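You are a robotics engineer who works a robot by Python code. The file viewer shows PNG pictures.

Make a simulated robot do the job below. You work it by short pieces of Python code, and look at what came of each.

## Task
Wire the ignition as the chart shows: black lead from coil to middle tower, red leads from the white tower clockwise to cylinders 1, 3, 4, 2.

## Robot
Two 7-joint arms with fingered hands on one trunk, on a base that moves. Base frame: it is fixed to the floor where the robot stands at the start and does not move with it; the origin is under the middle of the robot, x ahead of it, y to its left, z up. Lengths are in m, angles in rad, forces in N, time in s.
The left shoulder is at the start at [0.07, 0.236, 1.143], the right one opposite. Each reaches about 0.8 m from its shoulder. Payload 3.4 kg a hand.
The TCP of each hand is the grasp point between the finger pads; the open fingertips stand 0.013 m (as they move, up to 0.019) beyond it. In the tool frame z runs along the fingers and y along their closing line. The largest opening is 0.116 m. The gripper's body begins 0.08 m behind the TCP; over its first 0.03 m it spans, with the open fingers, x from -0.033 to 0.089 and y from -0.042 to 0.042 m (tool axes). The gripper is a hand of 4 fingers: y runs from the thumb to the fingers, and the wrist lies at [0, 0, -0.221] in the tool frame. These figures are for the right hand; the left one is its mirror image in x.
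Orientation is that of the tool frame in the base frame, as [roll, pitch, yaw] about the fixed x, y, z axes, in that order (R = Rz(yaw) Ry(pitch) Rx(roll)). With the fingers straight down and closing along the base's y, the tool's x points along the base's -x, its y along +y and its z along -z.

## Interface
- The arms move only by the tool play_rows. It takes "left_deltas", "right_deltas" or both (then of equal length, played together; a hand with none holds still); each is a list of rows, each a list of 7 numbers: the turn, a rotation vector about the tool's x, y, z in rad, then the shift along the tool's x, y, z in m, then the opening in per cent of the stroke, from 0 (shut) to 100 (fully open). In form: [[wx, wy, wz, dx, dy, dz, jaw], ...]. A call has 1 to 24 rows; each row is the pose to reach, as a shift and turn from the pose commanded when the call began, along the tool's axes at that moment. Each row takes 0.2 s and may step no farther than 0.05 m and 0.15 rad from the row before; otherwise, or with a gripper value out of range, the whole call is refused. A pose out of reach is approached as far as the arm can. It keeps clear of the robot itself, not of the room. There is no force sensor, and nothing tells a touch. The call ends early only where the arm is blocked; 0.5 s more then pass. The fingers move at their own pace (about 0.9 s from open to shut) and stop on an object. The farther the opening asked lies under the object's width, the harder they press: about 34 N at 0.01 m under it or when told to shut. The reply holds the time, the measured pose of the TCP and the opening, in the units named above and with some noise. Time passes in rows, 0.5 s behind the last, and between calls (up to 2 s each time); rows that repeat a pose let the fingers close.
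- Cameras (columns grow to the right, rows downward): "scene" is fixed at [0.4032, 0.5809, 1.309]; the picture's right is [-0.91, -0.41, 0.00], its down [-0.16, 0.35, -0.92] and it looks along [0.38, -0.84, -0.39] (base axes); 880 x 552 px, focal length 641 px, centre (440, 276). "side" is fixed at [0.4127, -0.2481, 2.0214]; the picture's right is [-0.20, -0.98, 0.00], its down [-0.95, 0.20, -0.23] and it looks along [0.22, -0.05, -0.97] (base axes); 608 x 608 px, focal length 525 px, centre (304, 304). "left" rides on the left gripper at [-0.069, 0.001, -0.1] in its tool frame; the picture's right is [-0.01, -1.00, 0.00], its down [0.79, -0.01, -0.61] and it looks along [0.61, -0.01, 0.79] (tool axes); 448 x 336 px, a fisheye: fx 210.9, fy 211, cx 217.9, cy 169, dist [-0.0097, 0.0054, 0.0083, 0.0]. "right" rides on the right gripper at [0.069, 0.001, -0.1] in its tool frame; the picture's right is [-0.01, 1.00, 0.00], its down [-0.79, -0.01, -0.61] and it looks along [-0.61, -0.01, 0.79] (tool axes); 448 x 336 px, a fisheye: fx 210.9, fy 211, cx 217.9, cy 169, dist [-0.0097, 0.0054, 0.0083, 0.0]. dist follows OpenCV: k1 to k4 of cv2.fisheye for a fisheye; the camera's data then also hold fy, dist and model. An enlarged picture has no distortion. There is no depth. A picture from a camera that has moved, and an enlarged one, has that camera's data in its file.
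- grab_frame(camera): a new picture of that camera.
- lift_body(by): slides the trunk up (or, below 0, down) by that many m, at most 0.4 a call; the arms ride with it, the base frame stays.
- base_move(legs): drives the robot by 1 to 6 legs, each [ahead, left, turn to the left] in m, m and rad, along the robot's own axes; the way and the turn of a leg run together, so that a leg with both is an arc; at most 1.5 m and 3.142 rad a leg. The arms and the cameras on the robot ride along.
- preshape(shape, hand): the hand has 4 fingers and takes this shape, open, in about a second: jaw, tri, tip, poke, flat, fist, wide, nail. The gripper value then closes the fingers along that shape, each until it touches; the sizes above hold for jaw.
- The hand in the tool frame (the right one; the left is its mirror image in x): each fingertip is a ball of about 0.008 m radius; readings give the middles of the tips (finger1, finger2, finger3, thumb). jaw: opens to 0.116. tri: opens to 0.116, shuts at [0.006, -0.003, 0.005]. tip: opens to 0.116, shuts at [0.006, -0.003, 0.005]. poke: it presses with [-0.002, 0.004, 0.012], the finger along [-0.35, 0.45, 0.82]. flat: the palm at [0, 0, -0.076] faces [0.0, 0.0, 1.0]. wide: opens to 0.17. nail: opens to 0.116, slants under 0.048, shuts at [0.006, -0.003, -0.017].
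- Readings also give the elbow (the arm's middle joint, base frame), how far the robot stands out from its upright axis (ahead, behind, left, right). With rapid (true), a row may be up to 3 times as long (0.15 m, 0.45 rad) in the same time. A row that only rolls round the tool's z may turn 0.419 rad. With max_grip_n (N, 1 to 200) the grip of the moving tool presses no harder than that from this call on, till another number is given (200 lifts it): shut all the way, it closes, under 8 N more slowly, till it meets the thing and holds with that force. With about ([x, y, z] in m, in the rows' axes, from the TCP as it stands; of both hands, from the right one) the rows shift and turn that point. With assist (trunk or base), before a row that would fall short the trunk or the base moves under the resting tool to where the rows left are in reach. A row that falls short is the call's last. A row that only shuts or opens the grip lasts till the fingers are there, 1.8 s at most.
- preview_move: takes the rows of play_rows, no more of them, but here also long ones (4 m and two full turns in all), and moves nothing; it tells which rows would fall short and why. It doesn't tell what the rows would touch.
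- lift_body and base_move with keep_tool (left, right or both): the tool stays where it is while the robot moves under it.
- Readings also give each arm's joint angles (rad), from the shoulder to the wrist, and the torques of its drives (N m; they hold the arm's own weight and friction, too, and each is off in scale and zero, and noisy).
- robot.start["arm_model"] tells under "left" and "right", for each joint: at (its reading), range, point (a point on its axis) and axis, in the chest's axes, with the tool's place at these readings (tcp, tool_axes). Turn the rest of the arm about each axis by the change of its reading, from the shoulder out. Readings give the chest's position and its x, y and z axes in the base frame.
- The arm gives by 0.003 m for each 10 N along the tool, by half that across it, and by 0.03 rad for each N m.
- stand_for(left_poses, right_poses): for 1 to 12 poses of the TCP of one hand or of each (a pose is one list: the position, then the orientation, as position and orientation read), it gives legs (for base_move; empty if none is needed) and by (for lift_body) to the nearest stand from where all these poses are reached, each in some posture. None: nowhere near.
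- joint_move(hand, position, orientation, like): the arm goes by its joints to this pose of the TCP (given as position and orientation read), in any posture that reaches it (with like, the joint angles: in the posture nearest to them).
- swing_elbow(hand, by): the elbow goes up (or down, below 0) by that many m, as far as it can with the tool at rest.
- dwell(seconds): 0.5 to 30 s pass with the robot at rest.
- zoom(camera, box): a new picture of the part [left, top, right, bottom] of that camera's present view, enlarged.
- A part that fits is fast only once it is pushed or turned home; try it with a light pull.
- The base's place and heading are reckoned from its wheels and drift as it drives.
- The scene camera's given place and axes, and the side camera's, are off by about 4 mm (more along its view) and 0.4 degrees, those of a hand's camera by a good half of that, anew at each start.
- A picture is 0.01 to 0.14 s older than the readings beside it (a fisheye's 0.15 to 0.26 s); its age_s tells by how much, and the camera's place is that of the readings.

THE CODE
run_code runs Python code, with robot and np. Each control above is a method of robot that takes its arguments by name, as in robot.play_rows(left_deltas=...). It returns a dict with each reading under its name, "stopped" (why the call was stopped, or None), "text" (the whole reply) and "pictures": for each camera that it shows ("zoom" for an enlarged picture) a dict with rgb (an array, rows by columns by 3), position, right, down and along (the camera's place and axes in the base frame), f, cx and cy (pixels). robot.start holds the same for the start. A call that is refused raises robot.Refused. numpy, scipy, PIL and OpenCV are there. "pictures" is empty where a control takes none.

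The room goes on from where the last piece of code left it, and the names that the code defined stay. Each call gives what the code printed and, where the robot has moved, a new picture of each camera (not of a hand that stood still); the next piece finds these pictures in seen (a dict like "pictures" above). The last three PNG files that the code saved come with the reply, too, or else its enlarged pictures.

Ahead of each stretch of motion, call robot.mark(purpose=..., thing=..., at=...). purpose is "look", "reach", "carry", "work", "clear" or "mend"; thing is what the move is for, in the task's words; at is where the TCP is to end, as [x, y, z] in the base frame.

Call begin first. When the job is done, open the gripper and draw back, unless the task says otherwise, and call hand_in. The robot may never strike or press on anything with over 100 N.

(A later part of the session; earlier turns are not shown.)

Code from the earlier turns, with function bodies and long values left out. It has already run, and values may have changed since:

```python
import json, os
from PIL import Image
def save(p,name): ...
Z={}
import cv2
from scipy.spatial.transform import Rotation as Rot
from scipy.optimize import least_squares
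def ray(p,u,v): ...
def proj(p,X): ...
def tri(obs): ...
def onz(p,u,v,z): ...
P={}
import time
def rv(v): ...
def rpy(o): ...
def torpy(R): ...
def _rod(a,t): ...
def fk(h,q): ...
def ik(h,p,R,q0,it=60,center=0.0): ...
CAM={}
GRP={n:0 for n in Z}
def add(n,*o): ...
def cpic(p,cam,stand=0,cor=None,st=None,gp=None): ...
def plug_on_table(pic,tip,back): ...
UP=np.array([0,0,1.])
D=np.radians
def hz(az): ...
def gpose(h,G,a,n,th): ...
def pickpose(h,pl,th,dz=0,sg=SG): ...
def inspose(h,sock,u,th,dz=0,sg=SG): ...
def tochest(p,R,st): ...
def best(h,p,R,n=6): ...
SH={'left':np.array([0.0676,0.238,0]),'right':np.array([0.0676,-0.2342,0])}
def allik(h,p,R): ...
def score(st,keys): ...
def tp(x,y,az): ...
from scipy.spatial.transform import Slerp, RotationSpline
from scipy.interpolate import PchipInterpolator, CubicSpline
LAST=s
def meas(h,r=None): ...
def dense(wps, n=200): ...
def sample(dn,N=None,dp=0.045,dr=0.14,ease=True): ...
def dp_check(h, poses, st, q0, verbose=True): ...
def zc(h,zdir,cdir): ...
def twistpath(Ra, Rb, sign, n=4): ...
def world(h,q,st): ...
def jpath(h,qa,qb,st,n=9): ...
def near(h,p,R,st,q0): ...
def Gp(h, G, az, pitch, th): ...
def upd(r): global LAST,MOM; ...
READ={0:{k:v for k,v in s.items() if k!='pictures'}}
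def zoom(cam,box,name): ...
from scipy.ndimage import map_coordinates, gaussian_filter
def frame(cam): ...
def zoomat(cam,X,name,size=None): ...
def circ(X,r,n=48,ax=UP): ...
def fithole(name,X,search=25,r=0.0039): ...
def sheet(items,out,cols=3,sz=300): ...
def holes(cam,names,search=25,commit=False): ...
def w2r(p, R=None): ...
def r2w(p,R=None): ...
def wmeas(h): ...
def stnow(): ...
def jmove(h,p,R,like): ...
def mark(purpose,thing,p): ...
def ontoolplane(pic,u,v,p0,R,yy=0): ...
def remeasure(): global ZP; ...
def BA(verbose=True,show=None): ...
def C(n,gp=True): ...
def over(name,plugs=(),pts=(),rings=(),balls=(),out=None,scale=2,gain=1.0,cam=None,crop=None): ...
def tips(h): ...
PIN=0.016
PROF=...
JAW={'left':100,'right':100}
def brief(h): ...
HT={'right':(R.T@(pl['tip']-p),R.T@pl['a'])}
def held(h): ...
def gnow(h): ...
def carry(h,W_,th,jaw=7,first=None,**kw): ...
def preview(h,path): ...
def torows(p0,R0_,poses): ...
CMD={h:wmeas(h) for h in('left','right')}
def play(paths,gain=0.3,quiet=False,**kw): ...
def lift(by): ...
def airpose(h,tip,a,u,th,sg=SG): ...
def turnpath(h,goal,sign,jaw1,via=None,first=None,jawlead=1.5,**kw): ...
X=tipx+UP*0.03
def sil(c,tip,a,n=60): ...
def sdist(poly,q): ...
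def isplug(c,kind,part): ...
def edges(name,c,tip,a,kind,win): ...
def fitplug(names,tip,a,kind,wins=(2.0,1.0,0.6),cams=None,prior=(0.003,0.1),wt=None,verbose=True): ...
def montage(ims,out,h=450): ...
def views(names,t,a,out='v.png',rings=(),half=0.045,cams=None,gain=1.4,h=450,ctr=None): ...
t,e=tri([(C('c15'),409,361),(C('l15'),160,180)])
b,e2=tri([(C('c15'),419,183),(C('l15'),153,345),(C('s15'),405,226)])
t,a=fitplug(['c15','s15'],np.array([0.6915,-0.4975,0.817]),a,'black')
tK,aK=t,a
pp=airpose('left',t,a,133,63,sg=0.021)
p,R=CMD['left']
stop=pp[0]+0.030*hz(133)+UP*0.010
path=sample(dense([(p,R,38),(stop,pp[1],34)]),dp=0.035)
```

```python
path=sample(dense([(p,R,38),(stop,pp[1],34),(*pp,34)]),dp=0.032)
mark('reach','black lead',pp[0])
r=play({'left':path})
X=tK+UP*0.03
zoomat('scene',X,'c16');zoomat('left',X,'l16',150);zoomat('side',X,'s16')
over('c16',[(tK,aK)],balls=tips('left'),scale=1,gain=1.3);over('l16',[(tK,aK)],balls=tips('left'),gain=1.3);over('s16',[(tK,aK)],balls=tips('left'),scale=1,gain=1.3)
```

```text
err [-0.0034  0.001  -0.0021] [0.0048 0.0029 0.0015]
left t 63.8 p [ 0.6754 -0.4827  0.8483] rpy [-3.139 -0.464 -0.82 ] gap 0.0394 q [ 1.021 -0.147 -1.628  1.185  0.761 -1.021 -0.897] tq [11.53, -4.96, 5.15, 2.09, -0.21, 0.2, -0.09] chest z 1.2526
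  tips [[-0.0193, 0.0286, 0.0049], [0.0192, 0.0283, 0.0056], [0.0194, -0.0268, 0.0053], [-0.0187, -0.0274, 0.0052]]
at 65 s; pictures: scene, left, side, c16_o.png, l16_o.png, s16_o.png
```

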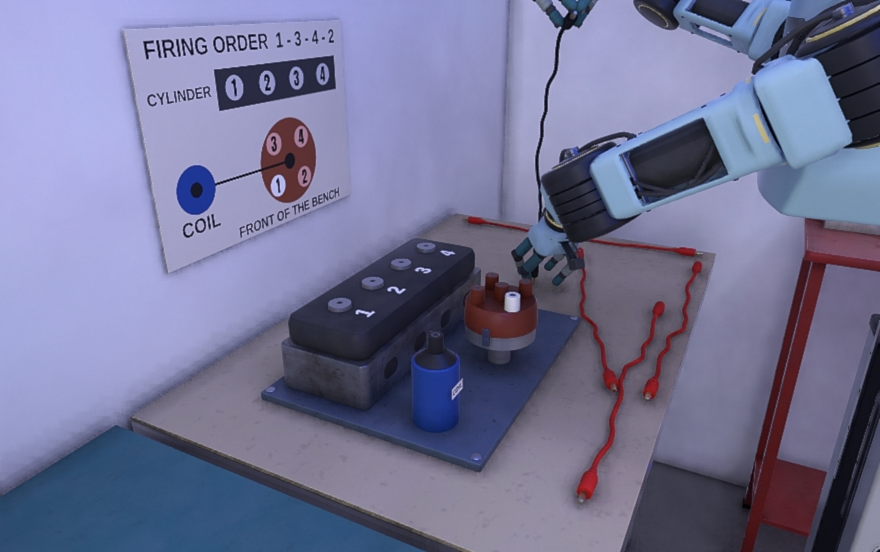

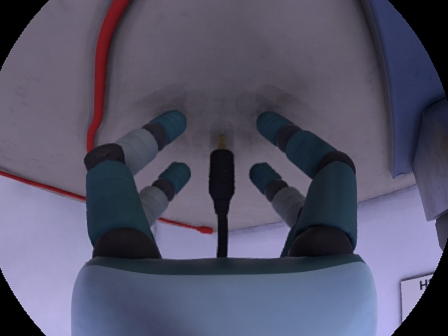

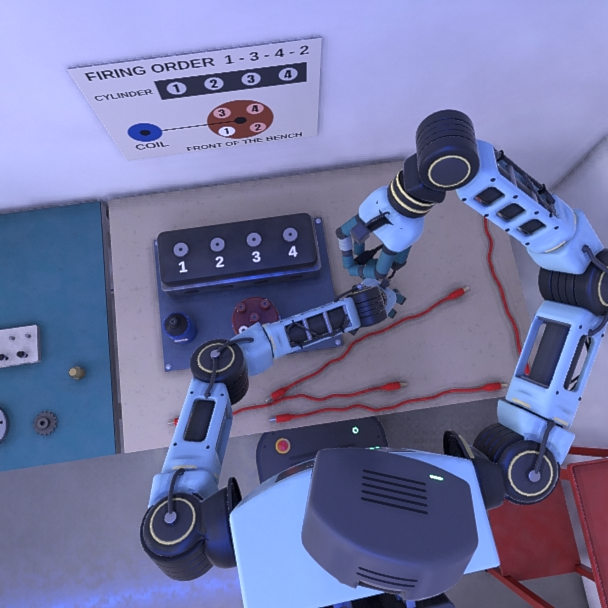

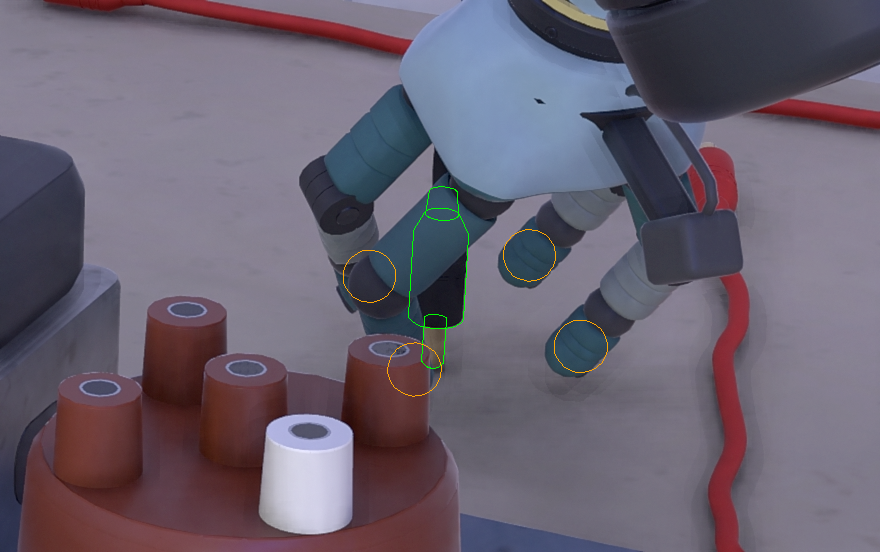

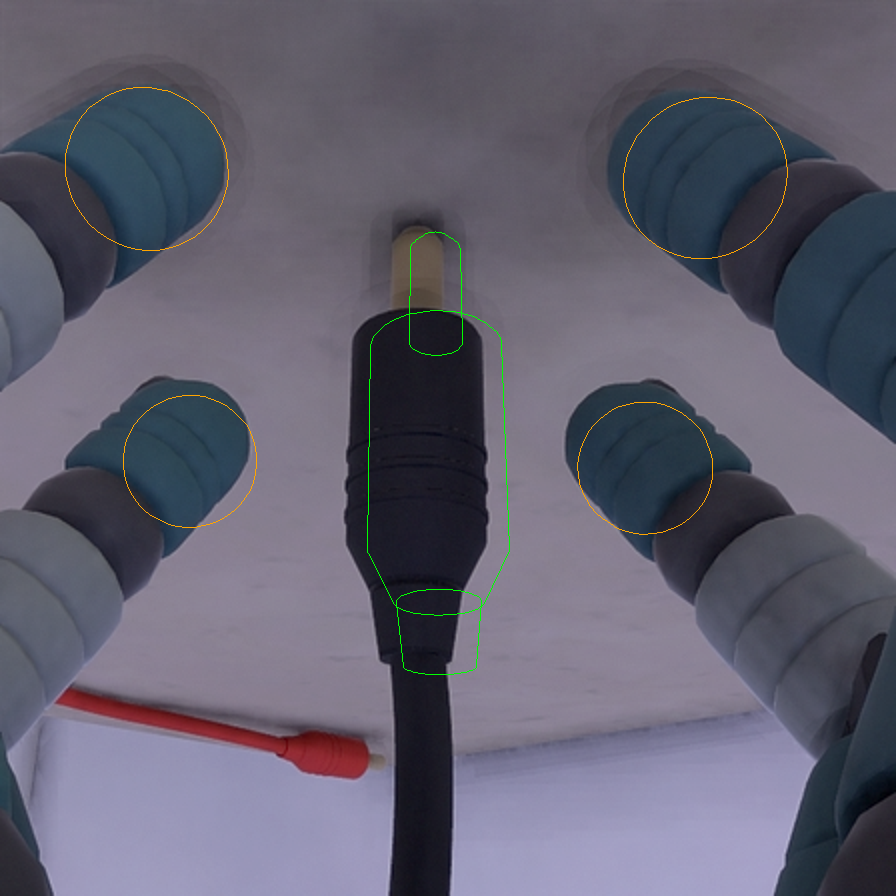

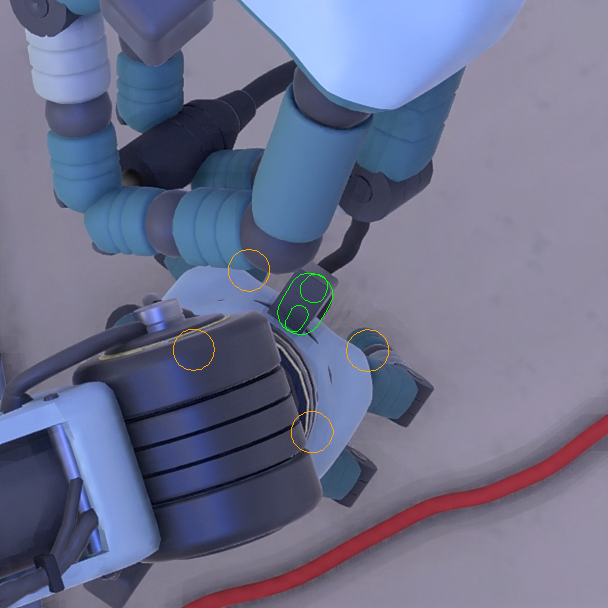

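```python
def toolcam(name):
    h=CAM[name];rd=READ[GRP[name]];p,R=np.array(rd[h+'_position']),rpy(rd[h+'_orientation'])
    c=cpic(Z[name],h,0);q=dict(c)
    q['position']=R.T@(c['position']-p)
    for k in('right','down','along'): q[k]=R.T@c[k]
    return q
for n in ['l16','l15','l13','l2_W','l_a','r6_Kf','r5_Kf','r4_Kf','r3_Kf','r_dist']:
    c=toolcam(n);print(n,c['position'],c['along'],c['right'])
def inhand(name,t,a,kind,**kw):
    c=toolcam(name);t,a=fitplug([name],t,a,kind,cams={name:c},**kw)
    sgn=1 if CAM[name]=='right' else -1;g=np.array([-0.019*sgn,0,0.005]);sg=(t-g)@a;off=t-a*sg-g
    n=np.cross([0,1,0],a)*sgn
    print('grip s',round(sg-PIN,4),'toward camera',round(off@n,4),'lateral',round(off[1],4),'theta',round(90-np.degrees(np.arctan2(sgn*a[0],a[2])),1))
    return t,a
p,R=wmeas('left')
tl,al=inhand('l16',R.T@(tK-p)+[0,0.002,0],R.T@aK,'black',prior=(0.005,0.02))
tr_,ar_=inhand('r6_Kf',HT['right'][0]-0.003*HT['right'][1],HT['right'][1],'black',prior=(0.005,0.02))
montage([over('l16',[(tl,al)],cam=toolcam('l16'),out='none',gain=1.4),over('r6_Kf',[(tr_,ar_)],cam=toolcam('r6_Kf'),out='none',gain=1.4)],'v.png',600)
print(R.T@(tK-p), CMD['left'][1].T@(tK-CMD['left'][0]))
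```

```text
l16 [-0.069   0.0038 -0.1006] [ 0.6055 -0.0012  0.7958] [-0.0075 -1.      0.0042]
l15 [-0.0697  0.0026 -0.1002] [0.6063 0.0007 0.7952] [-0.007  -1.      0.0062]
l13 [-0.0697  0.0026 -0.1002] [0.6063 0.0007 0.7952] [-0.007  -1.      0.0062]
l2_W [-0.0697  0.0042 -0.0993] [ 0.6073 -0.0007  0.7945] [-0.0083 -1.      0.0054]
l_a [-0.0687  0.0028 -0.101 ] [ 0.6086 -0.0038  0.7935] [-0.0085 -1.      0.0018]
r6_Kf [ 0.0674 -0.0006 -0.0965] [-0.6089 -0.0073  0.7932] [-0.0075  1.      0.0035]
r5_Kf [ 0.0696 -0.0003 -0.0932] [-0.6071 -0.0088  0.7946] [-0.0102  0.9999  0.0034]
r4_Kf [ 0.0672 -0.0012 -0.0961] [-0.6079 -0.0083  0.794 ] [-0.0102  0.9999  0.0026]
r3_Kf [ 0.066  -0.0001 -0.0964] [-0.6071 -0.0076  0.7946] [-0.0091  1.      0.0026]
r_dist [ 0.069  -0.0004 -0.0962] [-0.608  -0.0073  0.7939] [-0.0093  1.      0.0021]
plug tip [0.006  0.0006 0.0384] axis [-0.4526 -0.0055  0.8917] n {'l16': 153} med 0.24
grip s 0.0197 toward camera -0.0036 lateral 0.0008 theta 63.1
plug tip [-0.0056  0.0006  0.0384] axis [ 0.4253 -0.0107  0.905 ] n {'r6_Kf': 116} med 0.07
grip s 0.0199 toward camera -0.0021 lateral 0.001 theta 64.8
[ 0.0061 -0.0017  0.0375] [ 0.0034 -0.0005  0.0378]
at 65 s; pictures: v.png
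```

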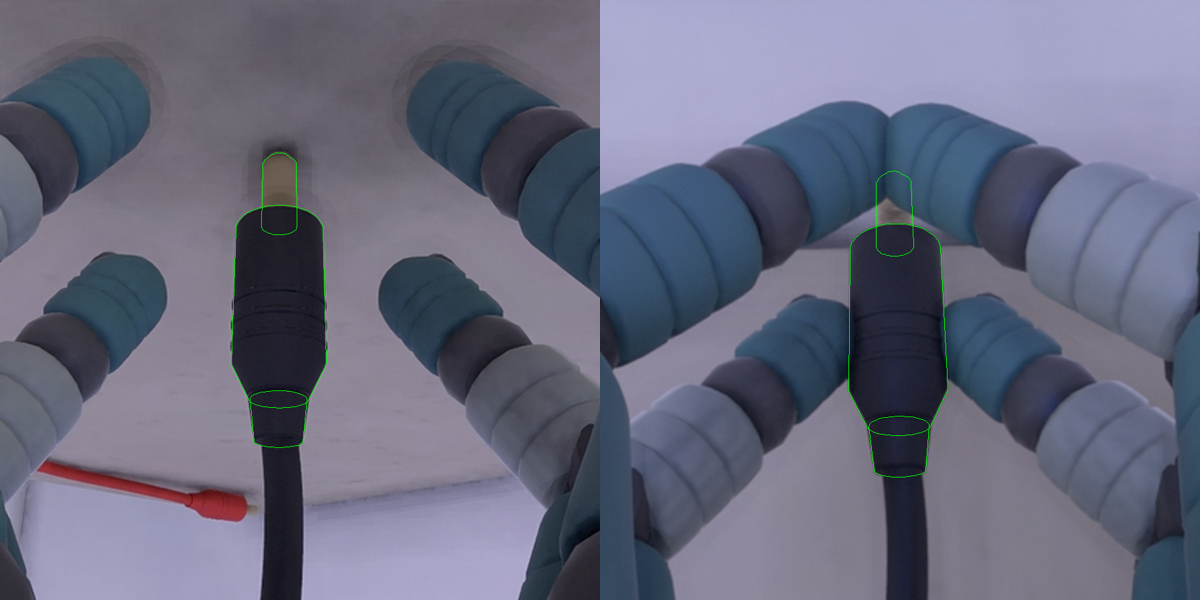

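```python
MOUNT={}
def setmounts():
    for h in('left','right'):
        seen_={};
        for n in Z:
            if CAM[n]==h and GRP[n] in READ: seen_[GRP[n]]=n
        ps=[];As=[]
        for g,n in seen_.items():
            rd=READ[g];p,R=np.array(rd[h+'_position']),rpy(rd[h+'_orientation']);c=cpic(Z[n],h,0)
            ps.append(R.T@(c['position']-p));As.append(R.T@np.array([c['right'],c['down'],c['along']]).T)
        MOUNT[h]=(np.mean(ps,0),Rot.from_matrix(As).mean().as_matrix());print(h,len(ps),MOUNT[h][0],np.std(ps,0))
setmounts()
def toolcam(name,pose=None):
    q=dict(Z[name]);m,A=MOUNT[CAM[name]]
    if pose is not None: m=pose[0]+pose[1]@m;A=pose[1]@A
    q.update(position=m,right=A[:,0],down=A[:,1],along=A[:,2]);return q
p,R=CMD['left'];q=p-0.003*hz(133)+UP*0.001-0.001*R[:,1]
r=play({'left':[(q,R,34),(q,R,28),(q,R,7),(q,R,7)]})
zoomat('left',X,'l17',150)
tl,al=inhand('l17',tl+[-0.003,0,0],al,'black',prior=(0.005,0.05));HT['left']=(tl,al)
over('l17',[(tl,al)],cam=toolcam('l17'),gain=1.4)
```

```text
left 9 [-0.0694  0.003  -0.1004] [0.0004 0.0006 0.0006]
right 6 [ 0.0674 -0.0004 -0.0957] [0.0015 0.0005 0.0011]
err [-0.0017  0.     -0.0013] [0.0034 0.002  0.001 ]
left t 72.5 p [ 0.6789 -0.4849  0.8494] rpy [-3.139 -0.464 -0.82 ] gap 0.0138 q [ 1.026 -0.154 -1.625  1.173  0.77  -1.023 -0.906] tq [10.91, -4.59, 5.65, 2.41, -0.29, 0.14, -0.07] chest z 1.2526
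  tips [[-0.0191, 0.0029, -0.0001], [0.0185, 0.0127, 0.0024], [0.0193, -0.0133, 0.0034], [-0.0194, -0.0077, 0.0003]]
plug tip [0.0035 0.0013 0.0391] axis [-0.433   0.0005  0.9014] n {'l17': 106} med 0.1
grip s 0.0214 toward camera -0.0008 lateral 0.0013 theta 64.3
at 73 s; pictures: scene, left, side, l17.png, l17_o.png
```

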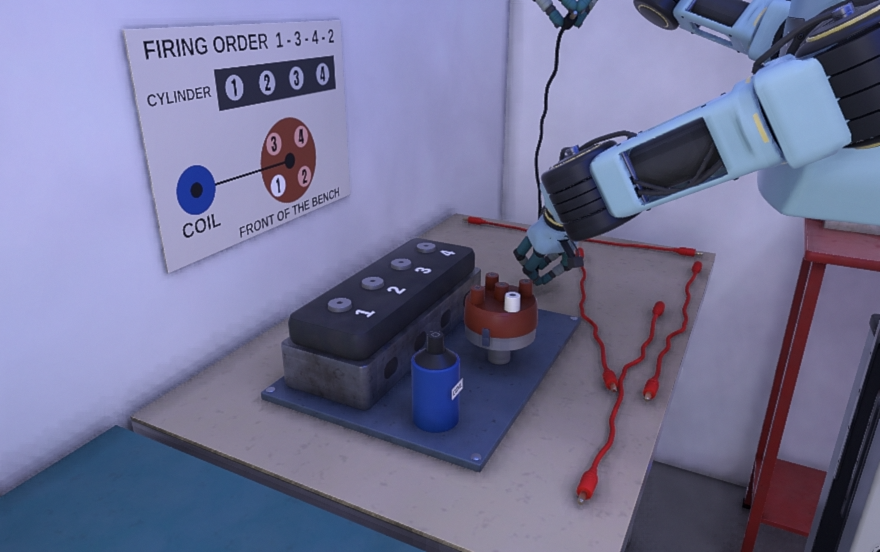

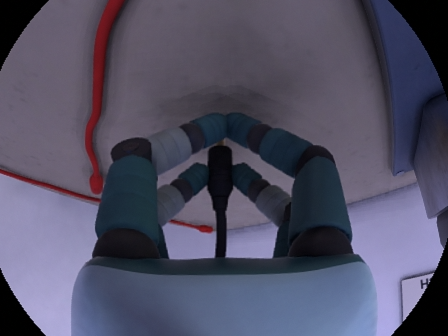

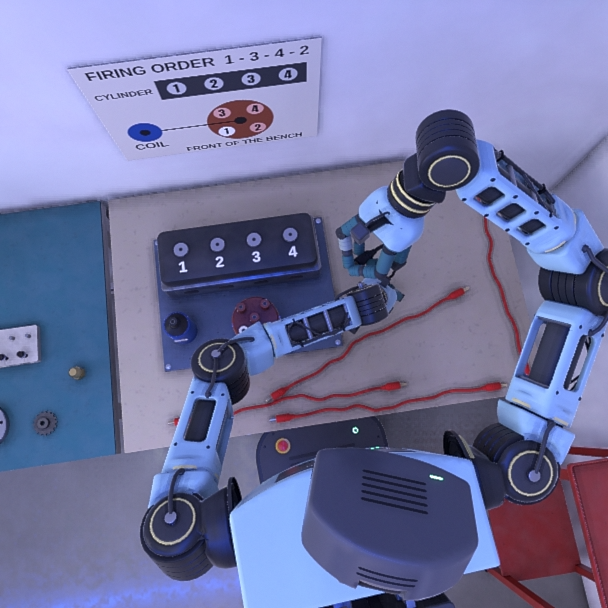

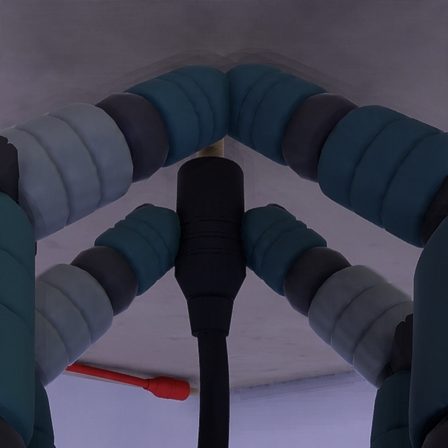

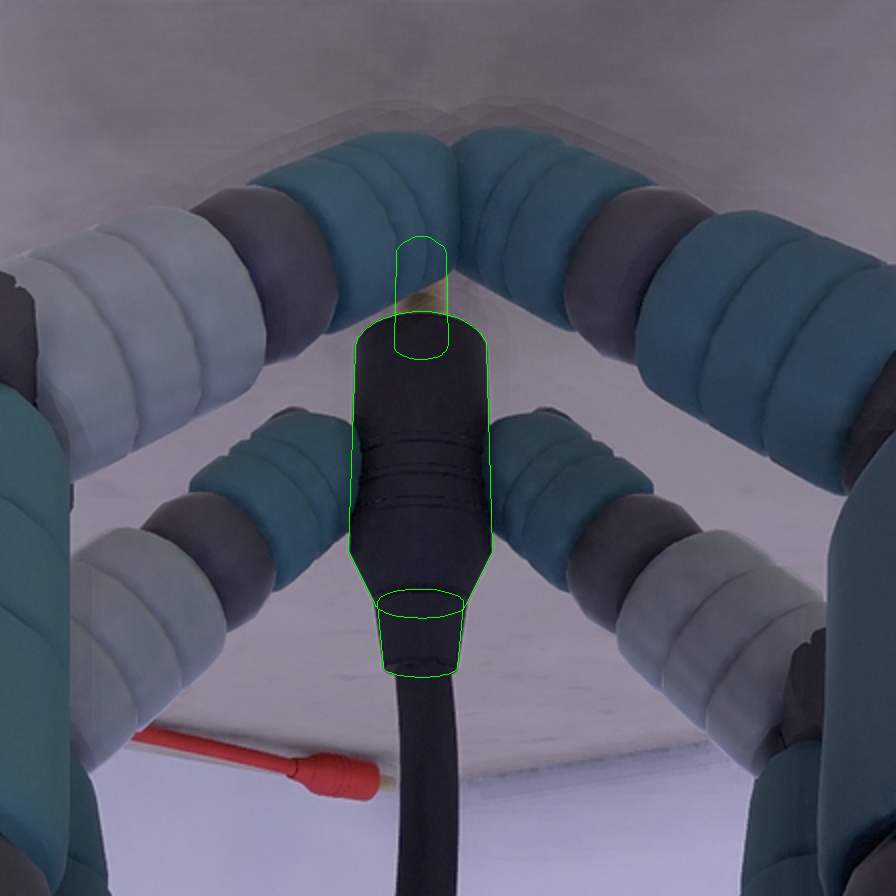

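```python
def caps(h,p,R,E=None,S=None,gap=0.014):
    sg=1 if h=='right' else -1;T=lambda x,y,z:p+R@np.array([sg*x,y,z]);L=[]
    for x in(-0.019,0.019):
        for y in(-1,1):
            g=gap if x<0 or gap>0.0145 else 0.006
            L.append(('tip',T(x,y*g,0.004),T(x,y*(0.042+0.35*g),-0.03),0.0095));L.append(('prox',T(x,y*(0.042+0.35*g),-0.03),T(x,y*0.028,-0.08),0.0125))
    L+=[('palm',T(0,-0.015,-0.103),T(0,0.015,-0.103),0.036),('cam',T(0.03,0,-0.118),T(0.06,0,-0.112),0.009),('cam',T(0.076,0,-0.11),T(0.076,0,-0.11),0.021),('box',T(-0.042,0,-0.095),T(-0.042,0,-0.113),0.013),('neck',T(0,0,-0.13),T(0,0,-0.2),0.036),('wrist',T(0,0,-0.221),T(0,0,-0.221),0.062)]
    if E is not None: L+=[('fore',T(0,0,-0.221),E,0.046),('elbow',E,E,0.06),('upper',E,S,0.05)]
    return L
def segpts(a,b,n=8): return a+np.outer(np.linspace(0,1,n),b-a)
def capdist(A,B):
    best=(9,)
    pa=[segpts(c[1],c[2],max(2,int(np.linalg.norm(c[1]-c[2])/0.008))) for c in A];pb=[segpts(c[1],c[2],max(2,int(np.linalg.norm(c[1]-c[2])/0.008))) for c in B]
    for c,u in zip(A,pa):
        for d,v in zip(B,pb):
            x=np.linalg.norm(u[:,None]-v[None],axis=2).min()-c[3]-d[3]
            if x<best[0]:best=(round(float(x),3),c[0],d[0])
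    return best
FILLED=[]
def envdist(A):
    best=(9,);yaw=np.arctan2(*(P['C1']-P['C4'])[[1,0]])-np.pi/2;Re=rv([0,0,yaw]);ce=(P['C1']+P['C4'])/2;zt=P['C1'][2]-0.006
    def cyl(q,c,r,z1):
        dr=np.linalg.norm(q[:,:2]-c[:2],axis=1)-r;dz=q[:,2]-z1;return np.where((dr>0)&(dz>0),np.hypot(dr,dz),np.maximum(dr,dz))
    def box(q,c,hx,hy,z1):
        l=(q-c)@Re;d=np.c_[np.abs(l[:,0])-hx,np.abs(l[:,1])-hy,q[:,2]-z1];return np.linalg.norm(np.maximum(d,0),axis=1)+np.minimum(d.max(1),0)
    for c in A:
        q=segpts(c[1],c[2],max(2,int(np.linalg.norm(c[1]-c[2])/0.005)))
        ds_={'table':box(q,np.array([0.71,-0.35,0]),0.30,0.47,0.8175),'plate':box(q,np.array([0.742,-0.178,0]),0.158,0.203,0.83),'cover':box(q,ce+[-0.014,0,0],0.061,0.17,zt),'block':box(q,ce+[-0.014,0,0],0.07,0.178,zt-0.04),'cap':cyl(q,P['M'],0.051,P['M'][2]-0.02),'coilbody':cyl(q,P['COIL'],0.029,P['COIL'][2]-0.022),'wall':1.043+0.062*q[:,1]-q[:,0]}
        for n in ['W','M','T2','T3','T4','COIL']: ds_[n]=cyl(q,P[n],0.0098,P[n][2])
        for n in ['C1','C2','C3','C4']: ds_[n]=cyl(q,P[n],0.015,P[n][2])
        for n in FILLED: ds_['plug'+n]=np.minimum(cyl(q,P[n],0.009,P[n][2]+0.032),cyl(q,P[n],0.005,P[n][2]+0.044))
        for k,v in ds_.items():
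            if v.min()-c[3]<best[0]:best=(round(float(v.min()-c[3]),4),c[0],k)
    return best
def check(paths,every=2,st=None):
    st=st or stnow();N=max(len(v) for v in paths.values());o={};pp={}
    for h in('left','right'):
        v=list(paths.get(h,[(*CMD[h],JAW[h])]));pp[h]=v+[v[-1]]*(N-len(v));o[h]=dp_check(h,pp[h],st,LAST[h+'_joint angles'],verbose=False)
    for k in sorted(set(list(range(0,N,every))+[N-1])):
        cs={};line=[k]
        for h in('left','right'):
            S=np.array([st[0],st[1],st[3]])+SH[h];j=pp[h][k][2]
            cs[h]=caps(h,*pp[h][k][:2],None if o[h][k] is None else o[h][k][3],S,gap=0.014 if j<10 else 0.008+j*0.00058)
            if h in paths: line+=[h[0],pp[h][k][0].round(2),None if o[h][k] is None else (round(float(o[h][k][1]),2),round(float(o[h][k][2]),2)),envdist(cs[h])]
        print(*line,'arms',capdist(cs['left'],cs['right']),'span',np.linalg.norm(pp['left'][k][0]-pp['right'][k][0]).round(2))
    for h in paths:
        if o[h][-1] is not None: print(h,o[h][-1][0].round(2),o[h][-1][3].round(2))
def hover(h,sock,u,dz):
    t,a=HT[h];c=np.array([1.,0,0])*(1 if h=='right' else -1);n=c-a*(a@c);n/=np.linalg.norm(n)
    Rt=np.array([a,n,np.cross(a,n)]).T;Rw=np.array([-UP,hz(u),np.cross(-UP,hz(u))]).T;R=Rw@Rt.T
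    return P[sock]+UP*dz-R@t,R
def timed(h,keys,N,jaw=None):
    # keys: [(phase,p,R)], from the commanded pose at phase 0
    ph=np.array([0]+[k[0] for k in keys]);ps=np.array([CMD[h][0]]+[k[1] for k in keys]);Rs=Rot.from_matrix([CMD[h][1]]+[k[2] for k in keys])
    w=np.ones(N);w[0]=0.55;w[-1]=0.45;u=np.clip(np.cumsum(w)/w.sum(),0,ph[-1])
    pp=PchipInterpolator(ph,ps)(u);RR=Slerp(ph,Rs)(u).as_matrix()
    jj=np.full(N,JAW[h]) if jaw is None else np.interp(u,[0]+[j[0] for j in jaw],[JAW[h]]+[j[1] for j in jaw])
    out=[(a,b,float(c)) for a,b,c in zip(pp,RR,jj)]
    seq=[(*CMD[h],0)]+out;print(h,'max step',max(np.linalg.norm(a[0]-b[0]) for a,b in zip(seq,seq[1:])).round(3),max(Rot.from_matrix(a[1].T@b[1]).magnitude() for a,b in zip(seq,seq[1:])).round(3))
    return out
zoomat('right',held('right')[0]-0.03*held('right')[1],'r17',150)
HT['right']=inhand('r17',tr_,ar_,'black',prior=(0.005,0.05));os.remove('r17.png')
N=22
kL=[(0.17,*Gp('left',(0.687,-0.475,0.90),133,90,64)),(0.36,*Gp('left',(0.68,-0.37,1.0),133,90,64)),(0.54,*Gp('left',(0.68,-0.22,1.035),136,90,64)),(0.72,*Gp('left',(0.68,-0.07,1.025),142,90,64)),(0.82,*hover('left','COIL',145,0.024))]
kR=[(0.2,*Gp('right',(0.68,-0.50,1.285),125,42,65)),(0.38,*Gp('right',(0.68,-0.52,1.275),138,50,65)),(0.56,*Gp('right',(0.665,-0.43,1.25),152,62,65)),(0.72,*Gp('right',(0.655,-0.30,1.21),165,76,65)),(0.86,*Gp('right',(0.654,-0.215,1.10),174,87,65)),(1.0,*hover('right','M',177,0.024))]
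pL=timed('left',kL,N);pR=timed('right',kR,N);check({'left':pL,'right':pR})
```

```text
plug tip [0.0138 0.0009 0.0132] axis [ 0.9938 -0.0092  0.1109] n {'r17': 63} med 0.15
grip s 0.0175 toward camera -0.0045 lateral 0.0012 theta 6.4
Traceback (most recent call last):
  File "code56", line 67, in <module>
    pL=timed('left',kL,N);pR=timed('right',kR,N);check({'left':pL,'right':pR})
  File "code56", line 60, in timed
    seq=[(*CMD[h],0)]+out;print(h,'max step',max(np.linalg.norm(a[0]-b[0]) for a,b in zip(seq,seq[1:])).round(3),max(Rot.from_matrix(a[1].T@b[1]).magnitude() for a,b in zip(seq,seq[1:])).round(3))
                                                                                                                 ^^^^^^^^^^^^^^^^^^^^^^^^^^^^^^^^^^^^^^^^^^^^^^^^^^^^^^^^^^^^^^^^^^^^^^^^^^^^^^^
AttributeError: 'float' object has no attribute 'round'
at 75 s; pictures: 214_zoom.png
```

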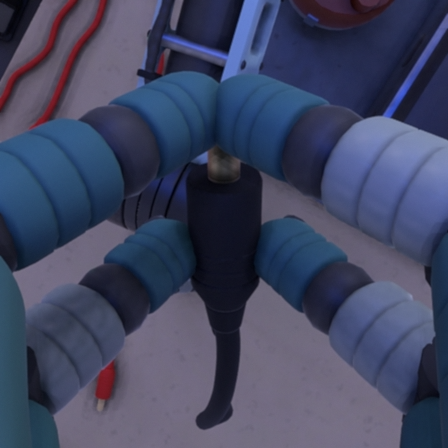

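```python
p,R=CMD['right'];t,a=p+R@HT['right'][0],R@HT['right'][1]
zoomat('side',t-0.04*a,'s18');zoomat('scene',t-0.04*a,'c18');zoomat('right',t-0.03*a,'r18',110)
cams={'s18':C('s18'),'c18':C('c18'),'r18':toolcam('r18',(p,R))}
views(['s18','c18','r18'],t,a,cams=cams,half=0.06,gain=1.6,h=600)
print(t,a)
```

```text
[ 0.6201 -0.3559  1.2893] [-0.446   0.8156  0.3687]
at 77 s; pictures: c18.png, r18.png, v.png
```

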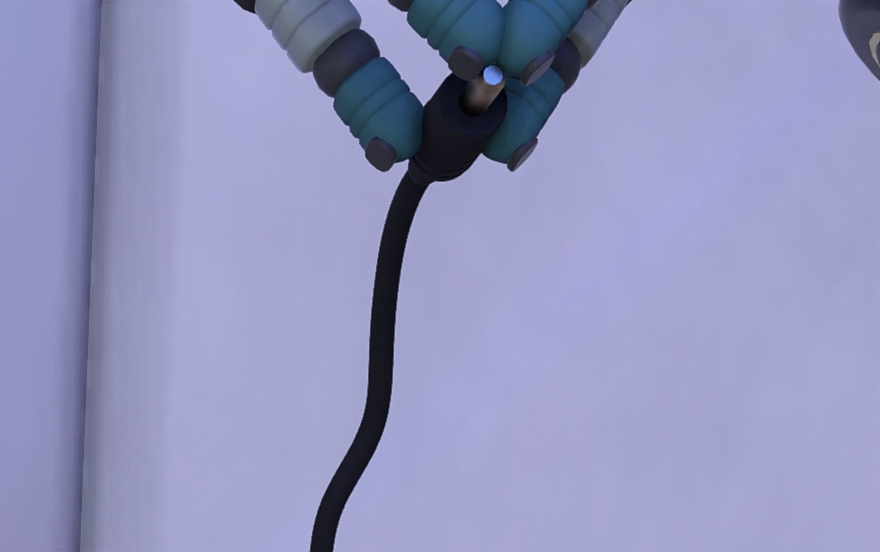

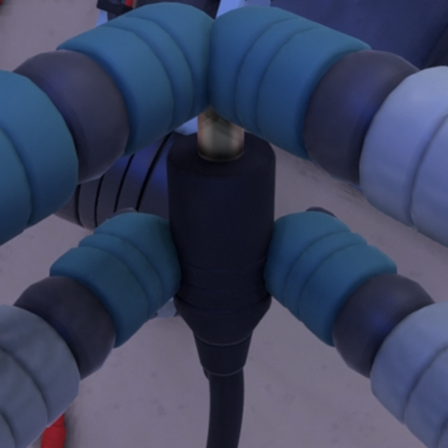

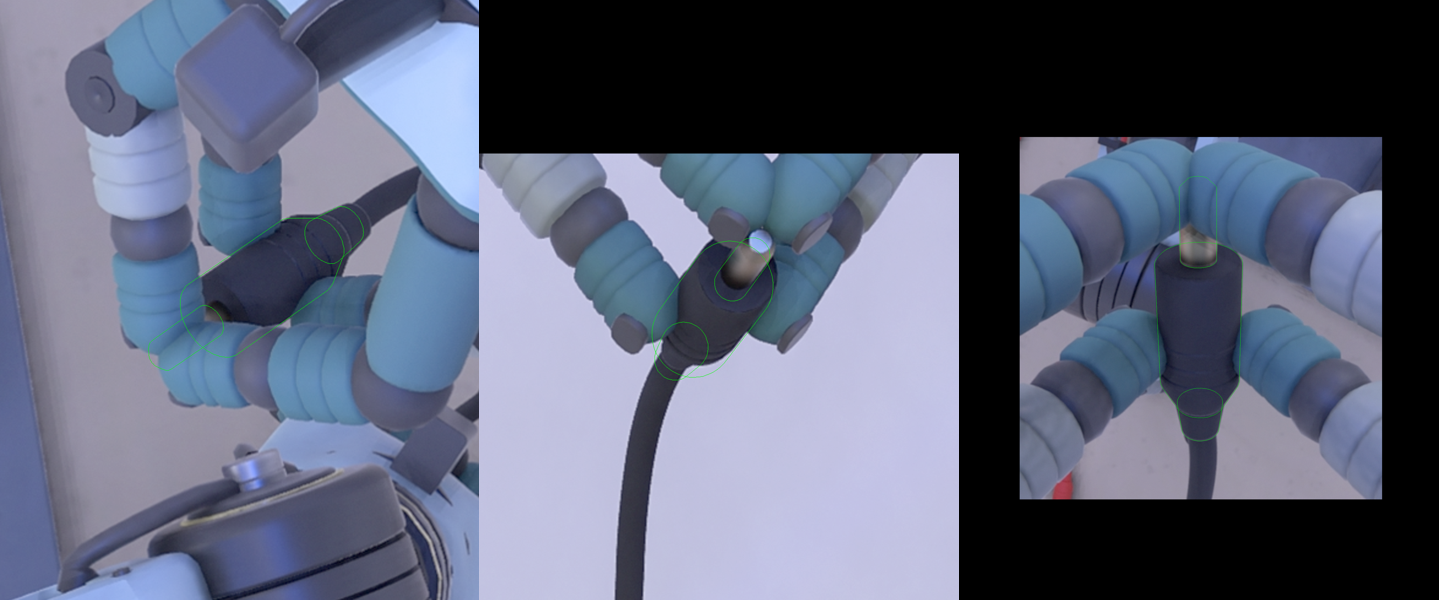

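```python
print(os.getcwd());fs=sorted(os.listdir('.'));print(len(fs),[f for f in fs if f[0].isdigit()][:400])
print(Image.open([f for f in fs if 'scene' in f][0]).info)
```

```text
/workdir/runs/start0
102 []
Traceback (most recent call last):
  File "code58", line 3, in <module>
    print(Image.open([f for f in fs if 'scene' in f][0]).info)
                     ~~~~~~~~~~~~~~~~~~~~~~~~~~~~~~~^^^
IndexError: list index out of range
at 77 s; pictures: none, as the robot has not moved
```

```python
from scipy.optimize import minimize
class Rod:
    # units: weight per length = 1 (forces in m of cable, moments in m^2). End 0 is clamped; frames' z run from end 0 to end 1.
    def __init__(s,EI,Wp,N=17,L=0.425,GJ=0.7):
        s.EI,s.Wp,s.N,s.L=EI,Wp,N,L;s.l=np.r_[np.full(N,L/N),0.0585];s.K=np.array([EI,EI,EI*GJ]);s.Q=None
        s.lj=np.r_[L/N/2,np.full(N-1,L/N),L/N/2]
    def init(s,pts,F0):
        pts=np.array(pts,float);d=np.r_[0,np.cumsum(np.linalg.norm(np.diff(pts,axis=0),axis=1))];cs=CubicSpline(d/d[-1],pts,bc_type='natural')
        T=cs((np.cumsum(s.l)-s.l/2)/s.l.sum(),1);T/=np.linalg.norm(T,axis=1)[:,None];R=F0;Q=[]
        for t in T:
            ax=np.cross(R[:,2],t);R=rv(ax/(np.linalg.norm(ax)+1e-12)*np.arccos(np.clip(R[:,2]@t,-1,1)))@R;Q.append(R)
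        s.Q=np.array(Q)
    def solve(s,x0,F0,end=None,ground=None,it=400):
        # end: dict(G=point 0.0225 along the far plug, R=frame or None, y=hinge axis or None) ; or dict(tip=point)
        l=s.l;w=l.copy();w[-1]=s.Wp;kp=2e3;kr=0.5;kg=2e3
        def f(x,full=False):
            d=x.reshape(-1,3);Q=Rot.from_rotvec(d).as_matrix()@s.Q;T=Q[:,:,2];X=x0+np.vstack([np.zeros(3),np.cumsum(T*l[:,None],0)])
            Qa=np.concatenate([F0[None],Q[:-1]]);k=Rot.from_matrix(Qa.transpose(0,2,1)@Q).as_rotvec();m=k*s.K/s.lj[:,None]
            E=0.5*(k*m).sum();mm=m+0.5*np.cross(k,m)+np.cross(k,np.cross(k,m))/12;M=np.einsum('nij,nj->ni',Q,mm)
            g=M.copy();g[:-1]-=M[1:]
            Fn=np.zeros_like(X);Fn[:-1,2]+=w/2;Fn[1:,2]+=w/2;E+=(Fn[:,2]*(X[:,2]-0.9)).sum()
            if ground is not None:
                zg=ground(X)+np.r_[np.full(s.N,0.0035),0.0075,0.0075];pen=np.maximum(zg-X[:,2],0);E+=0.5*kg*(pen**2).sum();Fn[:,2]-=kg*pen
            Me=np.zeros(3);Fe=np.zeros(3)
            if end:
                fr=0.0225/0.0585 if 'G' in end else 1.0;e=X[-2]+fr*(X[-1]-X[-2])-end.get('G',end.get('tip'));e=e*end.get('mask',1);E+=0.5*kp*e@e;Fe=kp*e;Fn[-2]+=(1-fr)*Fe;Fn[-1]+=fr*Fe
                if end.get('R') is not None:
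                    r=Rot.from_matrix(Q[-1]@end['R'].T).as_rotvec()
                    if end.get('y') is not None:
                        yl=end['R'].T@end['y'];r=np.cross(end['y'],Q[-1]@yl);E+=kr*(1-end['y']@Q[-1]@yl)
                    else: E+=0.5*kr*r@r
                    Me=kr*r;g[-1]+=Me
            S=np.cumsum(Fn[::-1],0)[::-1];g+=np.cross(T*l[:,None],S[1:])
            if full:
                a0=F0[:,2];return dict(X=X,Q=Q,F0=-S[0],M0=M[0]+np.cross(0.0225*a0,-S[0]),F1=Fe,M1=Me)
            g=g-0.5*np.cross(d,g)+np.cross(d,np.cross(d,g))/6
            return E*100,g.ravel()*100
        for rep in range(3):
            o=minimize(f,np.zeros(3*len(l)),jac=True,method='L-BFGS-B',options=dict(maxiter=it,maxcor=40,ftol=1e-13,gtol=1e-4));out=f(o.x,True);s.Q=out['Q']
            if np.abs(o.x).max()<0.15: break
        return out
def plugframe(a,y):  # z along the pin, y the closing axis
    y=y-a*(a@y);y=y/np.linalg.norm(y);return np.array([np.cross(y,a),y,a]).T
p,R=CMD['right'];tR,aR=p+R@HT['right'][0],R@HT['right'][1];x0=tR-0.0585*aR;F0=plugframe(-aR,R[:,1])
print(x0,aR)
for Wp in (0.1,0.2,0.35):
  for EI in (0.001,0.002,0.003,0.0045):
    rod=Rod(EI,Wp);rod.init([x0,x0-0.05*aR,(0.69,-0.5,1.1),(0.69,-0.5,0.82)],F0);t0=time.time();o=rod.solve(x0,F0)
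    print(Wp,EI,'tip',o['X'][-1],'M',o['M0']@R[:,1],round(time.time()-t0,2))
```

```text
[ 0.6462 -0.4036  1.2678] [-0.446   0.8156  0.3687]
0.1 0.001 tip [ 0.6712 -0.4494  0.7987] M 0.03547667228610591 0.06
0.1 0.002 tip [ 0.6841 -0.473   0.8063] M 0.04566367357370933 0.06
0.1 0.003 tip [ 0.6951 -0.4931  0.8125] M 0.05321823806375087 0.06
0.1 0.0045 tip [ 0.7096 -0.5195  0.8208] M 0.062129882997285966 0.06
0.2 0.001 tip [ 0.6684 -0.4443  0.7971] M 0.039830905612725245 0.04
0.2 0.002 tip [ 0.6793 -0.4641  0.8038] M 0.05117319808743712 0.05
0.2 0.003 tip [ 0.6882 -0.4804  0.8091] M 0.05964874872633906 0.06
0.2 0.0045 tip [ 0.6998 -0.5017  0.8158] M 0.06977984015352307 0.03
0.35 0.001 tip [ 0.6656 -0.4392  0.7954] M 0.04594744903583549 0.02
0.35 0.002 tip [ 0.6748 -0.456   0.8013] M 0.058822816332612216 0.02
0.35 0.003 tip [ 0.6821 -0.4694  0.8058] M 0.06848167200294598 0.03
0.35 0.0045 tip [ 0.6915 -0.4865  0.8115] M 0.08010986218969572 0.03
at 77 s; pictures: none, as the robot has not moved
```

```python
ZT=0.8177
gnd=lambda X: np.full(len(X),ZT)
def heldend(p,R,th,h='right'):
    c=R[:,0]*(1 if h=='right' else -1);a=R[:,2]*np.sin(D(th))+c*np.cos(D(th));G=p-0.019*c+0.005*R[:,2];return G,a
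for EI,Wp in ((0.003,0.1),(0.0042,0.2),(0.0052,0.35)):
  for mom,th,tip in ((6,65,(0.4485,-0.605,0.8265)),(7,32,(0.503,-0.596,0.8265)),(7,40,(0.503,-0.596,0.8265))):
    rd=READ[mom];p_,R_=r2w(np.array(rd['right_position']),rpy(rd['right_orientation']));G,a=heldend(p_,R_,th)
    F=plugframe(-a,R_[:,1]);rod=Rod(EI,Wp);rod.init([G-0.0225*a,G-0.06*a,(0.65,-0.6,0.86),tip],F)
    o=rod.solve(G-0.0225*a,F,dict(tip=np.array(tip),mask=np.array([1,1,0])*(0.02 if mom==6 else 1)),gnd);print(EI,Wp,mom,th,'M about closing',round(o['M0']@R_[:,1],4),'F1',o['F1'],o['X'][[4,8,12,16]].round(3).tolist())
print(proj(C('scene'),o['X']).round()[[4,8,12,16]],proj(C('side'),o['X']).round()[[2,4,8,12,16]])
```

```text
0.003 0.1 6 65 M about closing 0.0256 F1 [ 0.0465 -0.006   0.    ] [[0.825, -0.645, 0.865], [0.73, -0.636, 0.835], [0.632, -0.625, 0.821], [0.533, -0.614, 0.824]]
0.003 0.1 7 32 M about closing 0.047 F1 [ 0.0566 -0.0338 -0.    ] [[0.809, -0.632, 1.019], [0.745, -0.65, 0.945], [0.67, -0.642, 0.88], [0.582, -0.62, 0.841]]
0.003 0.1 7 40 M about closing 0.0506 F1 [ 0.0693 -0.0374 -0.    ] [[0.806, -0.632, 1.03], [0.74, -0.65, 0.958], [0.666, -0.642, 0.891], [0.58, -0.62, 0.847]]
0.0042 0.2 6 65 M about closing 0.0294 F1 [ 0.0065 -0.0022 -0.    ] [[0.824, -0.645, 0.868], [0.729, -0.636, 0.839], [0.631, -0.626, 0.824], [0.532, -0.615, 0.824]]
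0.0042 0.2 7 32 M about closing 0.0541 F1 [ 0.0424 -0.0465 -0.    ] [[0.808, -0.634, 1.024], [0.741, -0.656, 0.954], [0.665, -0.649, 0.889], [0.579, -0.623, 0.846]]
0.0042 0.2 7 40 M about closing 0.059 F1 [ 0.0667 -0.0527 -0.    ] [[0.804, -0.634, 1.036], [0.735, -0.655, 0.968], [0.661, -0.647, 0.902], [0.577, -0.623, 0.853]]
0.0052 0.35 6 65 M about closing 0.0316 F1 [-0.0221  0.0005 -0.    ] [[0.824, -0.645, 0.869], [0.728, -0.636, 0.842], [0.63, -0.626, 0.826], [0.531, -0.615, 0.825]]
0.0052 0.35 7 32 M about closing 0.0609 F1 [ 0.0427 -0.0583 -0.    ] [[0.807, -0.635, 1.026], [0.738, -0.658, 0.958], [0.663, -0.651, 0.894], [0.578, -0.624, 0.848]]
0.0052 0.35 7 40 M about closing 0.067 F1 [ 0.077  -0.0667 -0.    ] [[0.803, -0.635, 1.038], [0.732, -0.656, 0.972], [0.658, -0.648, 0.906], [0.576, -0.623, 0.855]]
[[505. 148.]
 [541. 181.]
 [574. 218.]
 [610. 252.]] [[438. 176.]
 [452. 195.]
 [462. 237.]
 [459. 279.]
 [452. 322.]]
at 77 s; pictures: none, as the robot has not moved
```

```python
def curve(o,n=120):
    X=o['X'];d=np.r_[0,np.cumsum(np.linalg.norm(np.diff(X,axis=0),axis=1))];return CubicSpline(d,X)(np.linspace(0,d[-1],n))
def pd(c,X,pts):
    q=proj(c,X);return np.array([np.linalg.norm(q-k,axis=1).min() for k in np.array(pts,float)])
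sc7=[(519,182),(545,218),(570,245),(600,264)];sd7=[(443,195),(448,220),(444,260),(441,300)]
sc_h=[(560,30),(555,62),(547,90),(544,120),(539,160),(538,200)]
rd=READ[7];p_,R_=r2w(np.array(rd['right_position']),rpy(rd['right_orientation']))
for EI in (0.001,0.0015,0.002,0.003,0.004):
  for Wp in (0.05,0.12,0.25):
    G,a=heldend(p_,R_,32);F=plugframe(-a,R_[:,1]);rod=Rod(EI,Wp);tip=(0.503,-0.596,0.8265);rod.init([G-0.0225*a,G-0.06*a,(0.65,-0.6,0.86),tip],F)
    o=rod.solve(G-0.0225*a,F,dict(tip=np.array(tip),mask=np.array([1,1,0])),gnd);X=curve(o,400)
    rod=Rod(EI,Wp);rod.init([x0,x0-0.05*aR,(0.69,-0.5,1.1),(0.69,-0.5,0.82)],F0);o2=rod.solve(x0,F0)
    print(EI,Wp,pd(C('scene'),X,sc7).round(),pd(C('side'),X,sd7).round(),'M',round(o['M0']@R_[:,1],3),'F',np.linalg.norm(o['F1']).round(3),'hang',(o2['X'][-1]-tK).round(3),pd(C('scene'),curve(o2,400),sc_h).round())
```

```text
0.001 0.05 [11. 12.  9.  4.] [ 6. 10.  8.  4.] M 0.032 F 0.121 hang [-0.019  0.045 -0.018] [2. 1. 4. 4. 6. 5.]
0.001 0.12 [11. 12.  9.  4.] [ 6. 10.  8.  4.] M 0.032 F 0.121 hang [-0.021  0.049 -0.019] [2. 0. 4. 5. 7. 5.]
0.001 0.25 [11. 12.  9.  4.] [ 6. 10.  8.  4.] M 0.032 F 0.121 hang [-0.025  0.055 -0.021] [2. 0. 5. 6. 8. 6.]
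0.0015 0.05 [7. 7. 4. 1.] [2. 4. 2. 0.] M 0.037 F 0.104 hang [-0.011  0.031 -0.013] [2. 1. 3. 3. 4. 3.]
0.0015 0.12 [7. 7. 5. 2.] [2. 5. 3. 1.] M 0.038 F 0.117 hang [-0.015  0.037 -0.015] [2. 1. 3. 3. 5. 3.]
0.0015 0.25 [7. 8. 5. 3.] [3. 6. 4. 1.] M 0.038 F 0.128 hang [-0.019  0.045 -0.018] [2. 1. 4. 4. 6. 5.]
0.002 0.05 [3. 2. 1. 2.] [1. 0. 3. 4.] M 0.041 F 0.085 hang [-0.004  0.018 -0.009] [2. 2. 2. 1. 3. 1.]
0.002 0.12 [3. 3. 0. 1.] [0. 1. 2. 3.] M 0.041 F 0.096 hang [-0.009  0.027 -0.012] [2. 2. 2. 2. 4. 2.]
0.002 0.25 [4. 4. 2. 0.] [1. 2. 0. 1.] M 0.043 F 0.118 hang [-0.014  0.037 -0.015] [2. 1. 3. 3. 5. 3.]
0.003 0.05 [4. 7. 9. 8.] [ 4.  6. 10.  9.] M 0.046 F 0.06 hang [ 0.009 -0.006 -0.002] [2. 3. 0. 1. 1. 2.]
0.003 0.12 [3. 6. 8. 7.] [4. 5. 9. 8.] M 0.047 F 0.069 hang [ 0.001  0.008 -0.006] [2. 2. 1. 0. 2. 1.]
0.003 0.25 [2. 4. 6. 5.] [3. 4. 7. 7.] M 0.049 F 0.086 hang [-0.006  0.022 -0.01 ] [2. 2. 2. 1. 3. 1.]
0.004 0.05 [ 8. 13. 15. 12.] [ 6. 10. 15. 13.] M 0.051 F 0.052 hang [ 0.02  -0.027  0.004] [2. 3. 1. 2. 2. 4.]
0.004 0.12 [ 8. 12. 14. 11.] [ 6.  9. 14. 12.] M 0.052 F 0.057 hang [ 0.011 -0.009 -0.   ] [2. 3. 0. 1. 0. 3.]
0.004 0.25 [ 7. 10. 12.  9.] [ 5.  8. 13. 11.] M 0.054 F 0.069 hang [ 0.001  0.008 -0.005] [2. 3. 1. 0. 1. 1.]
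at 77 s; pictures: none, as the robot has not moved
```

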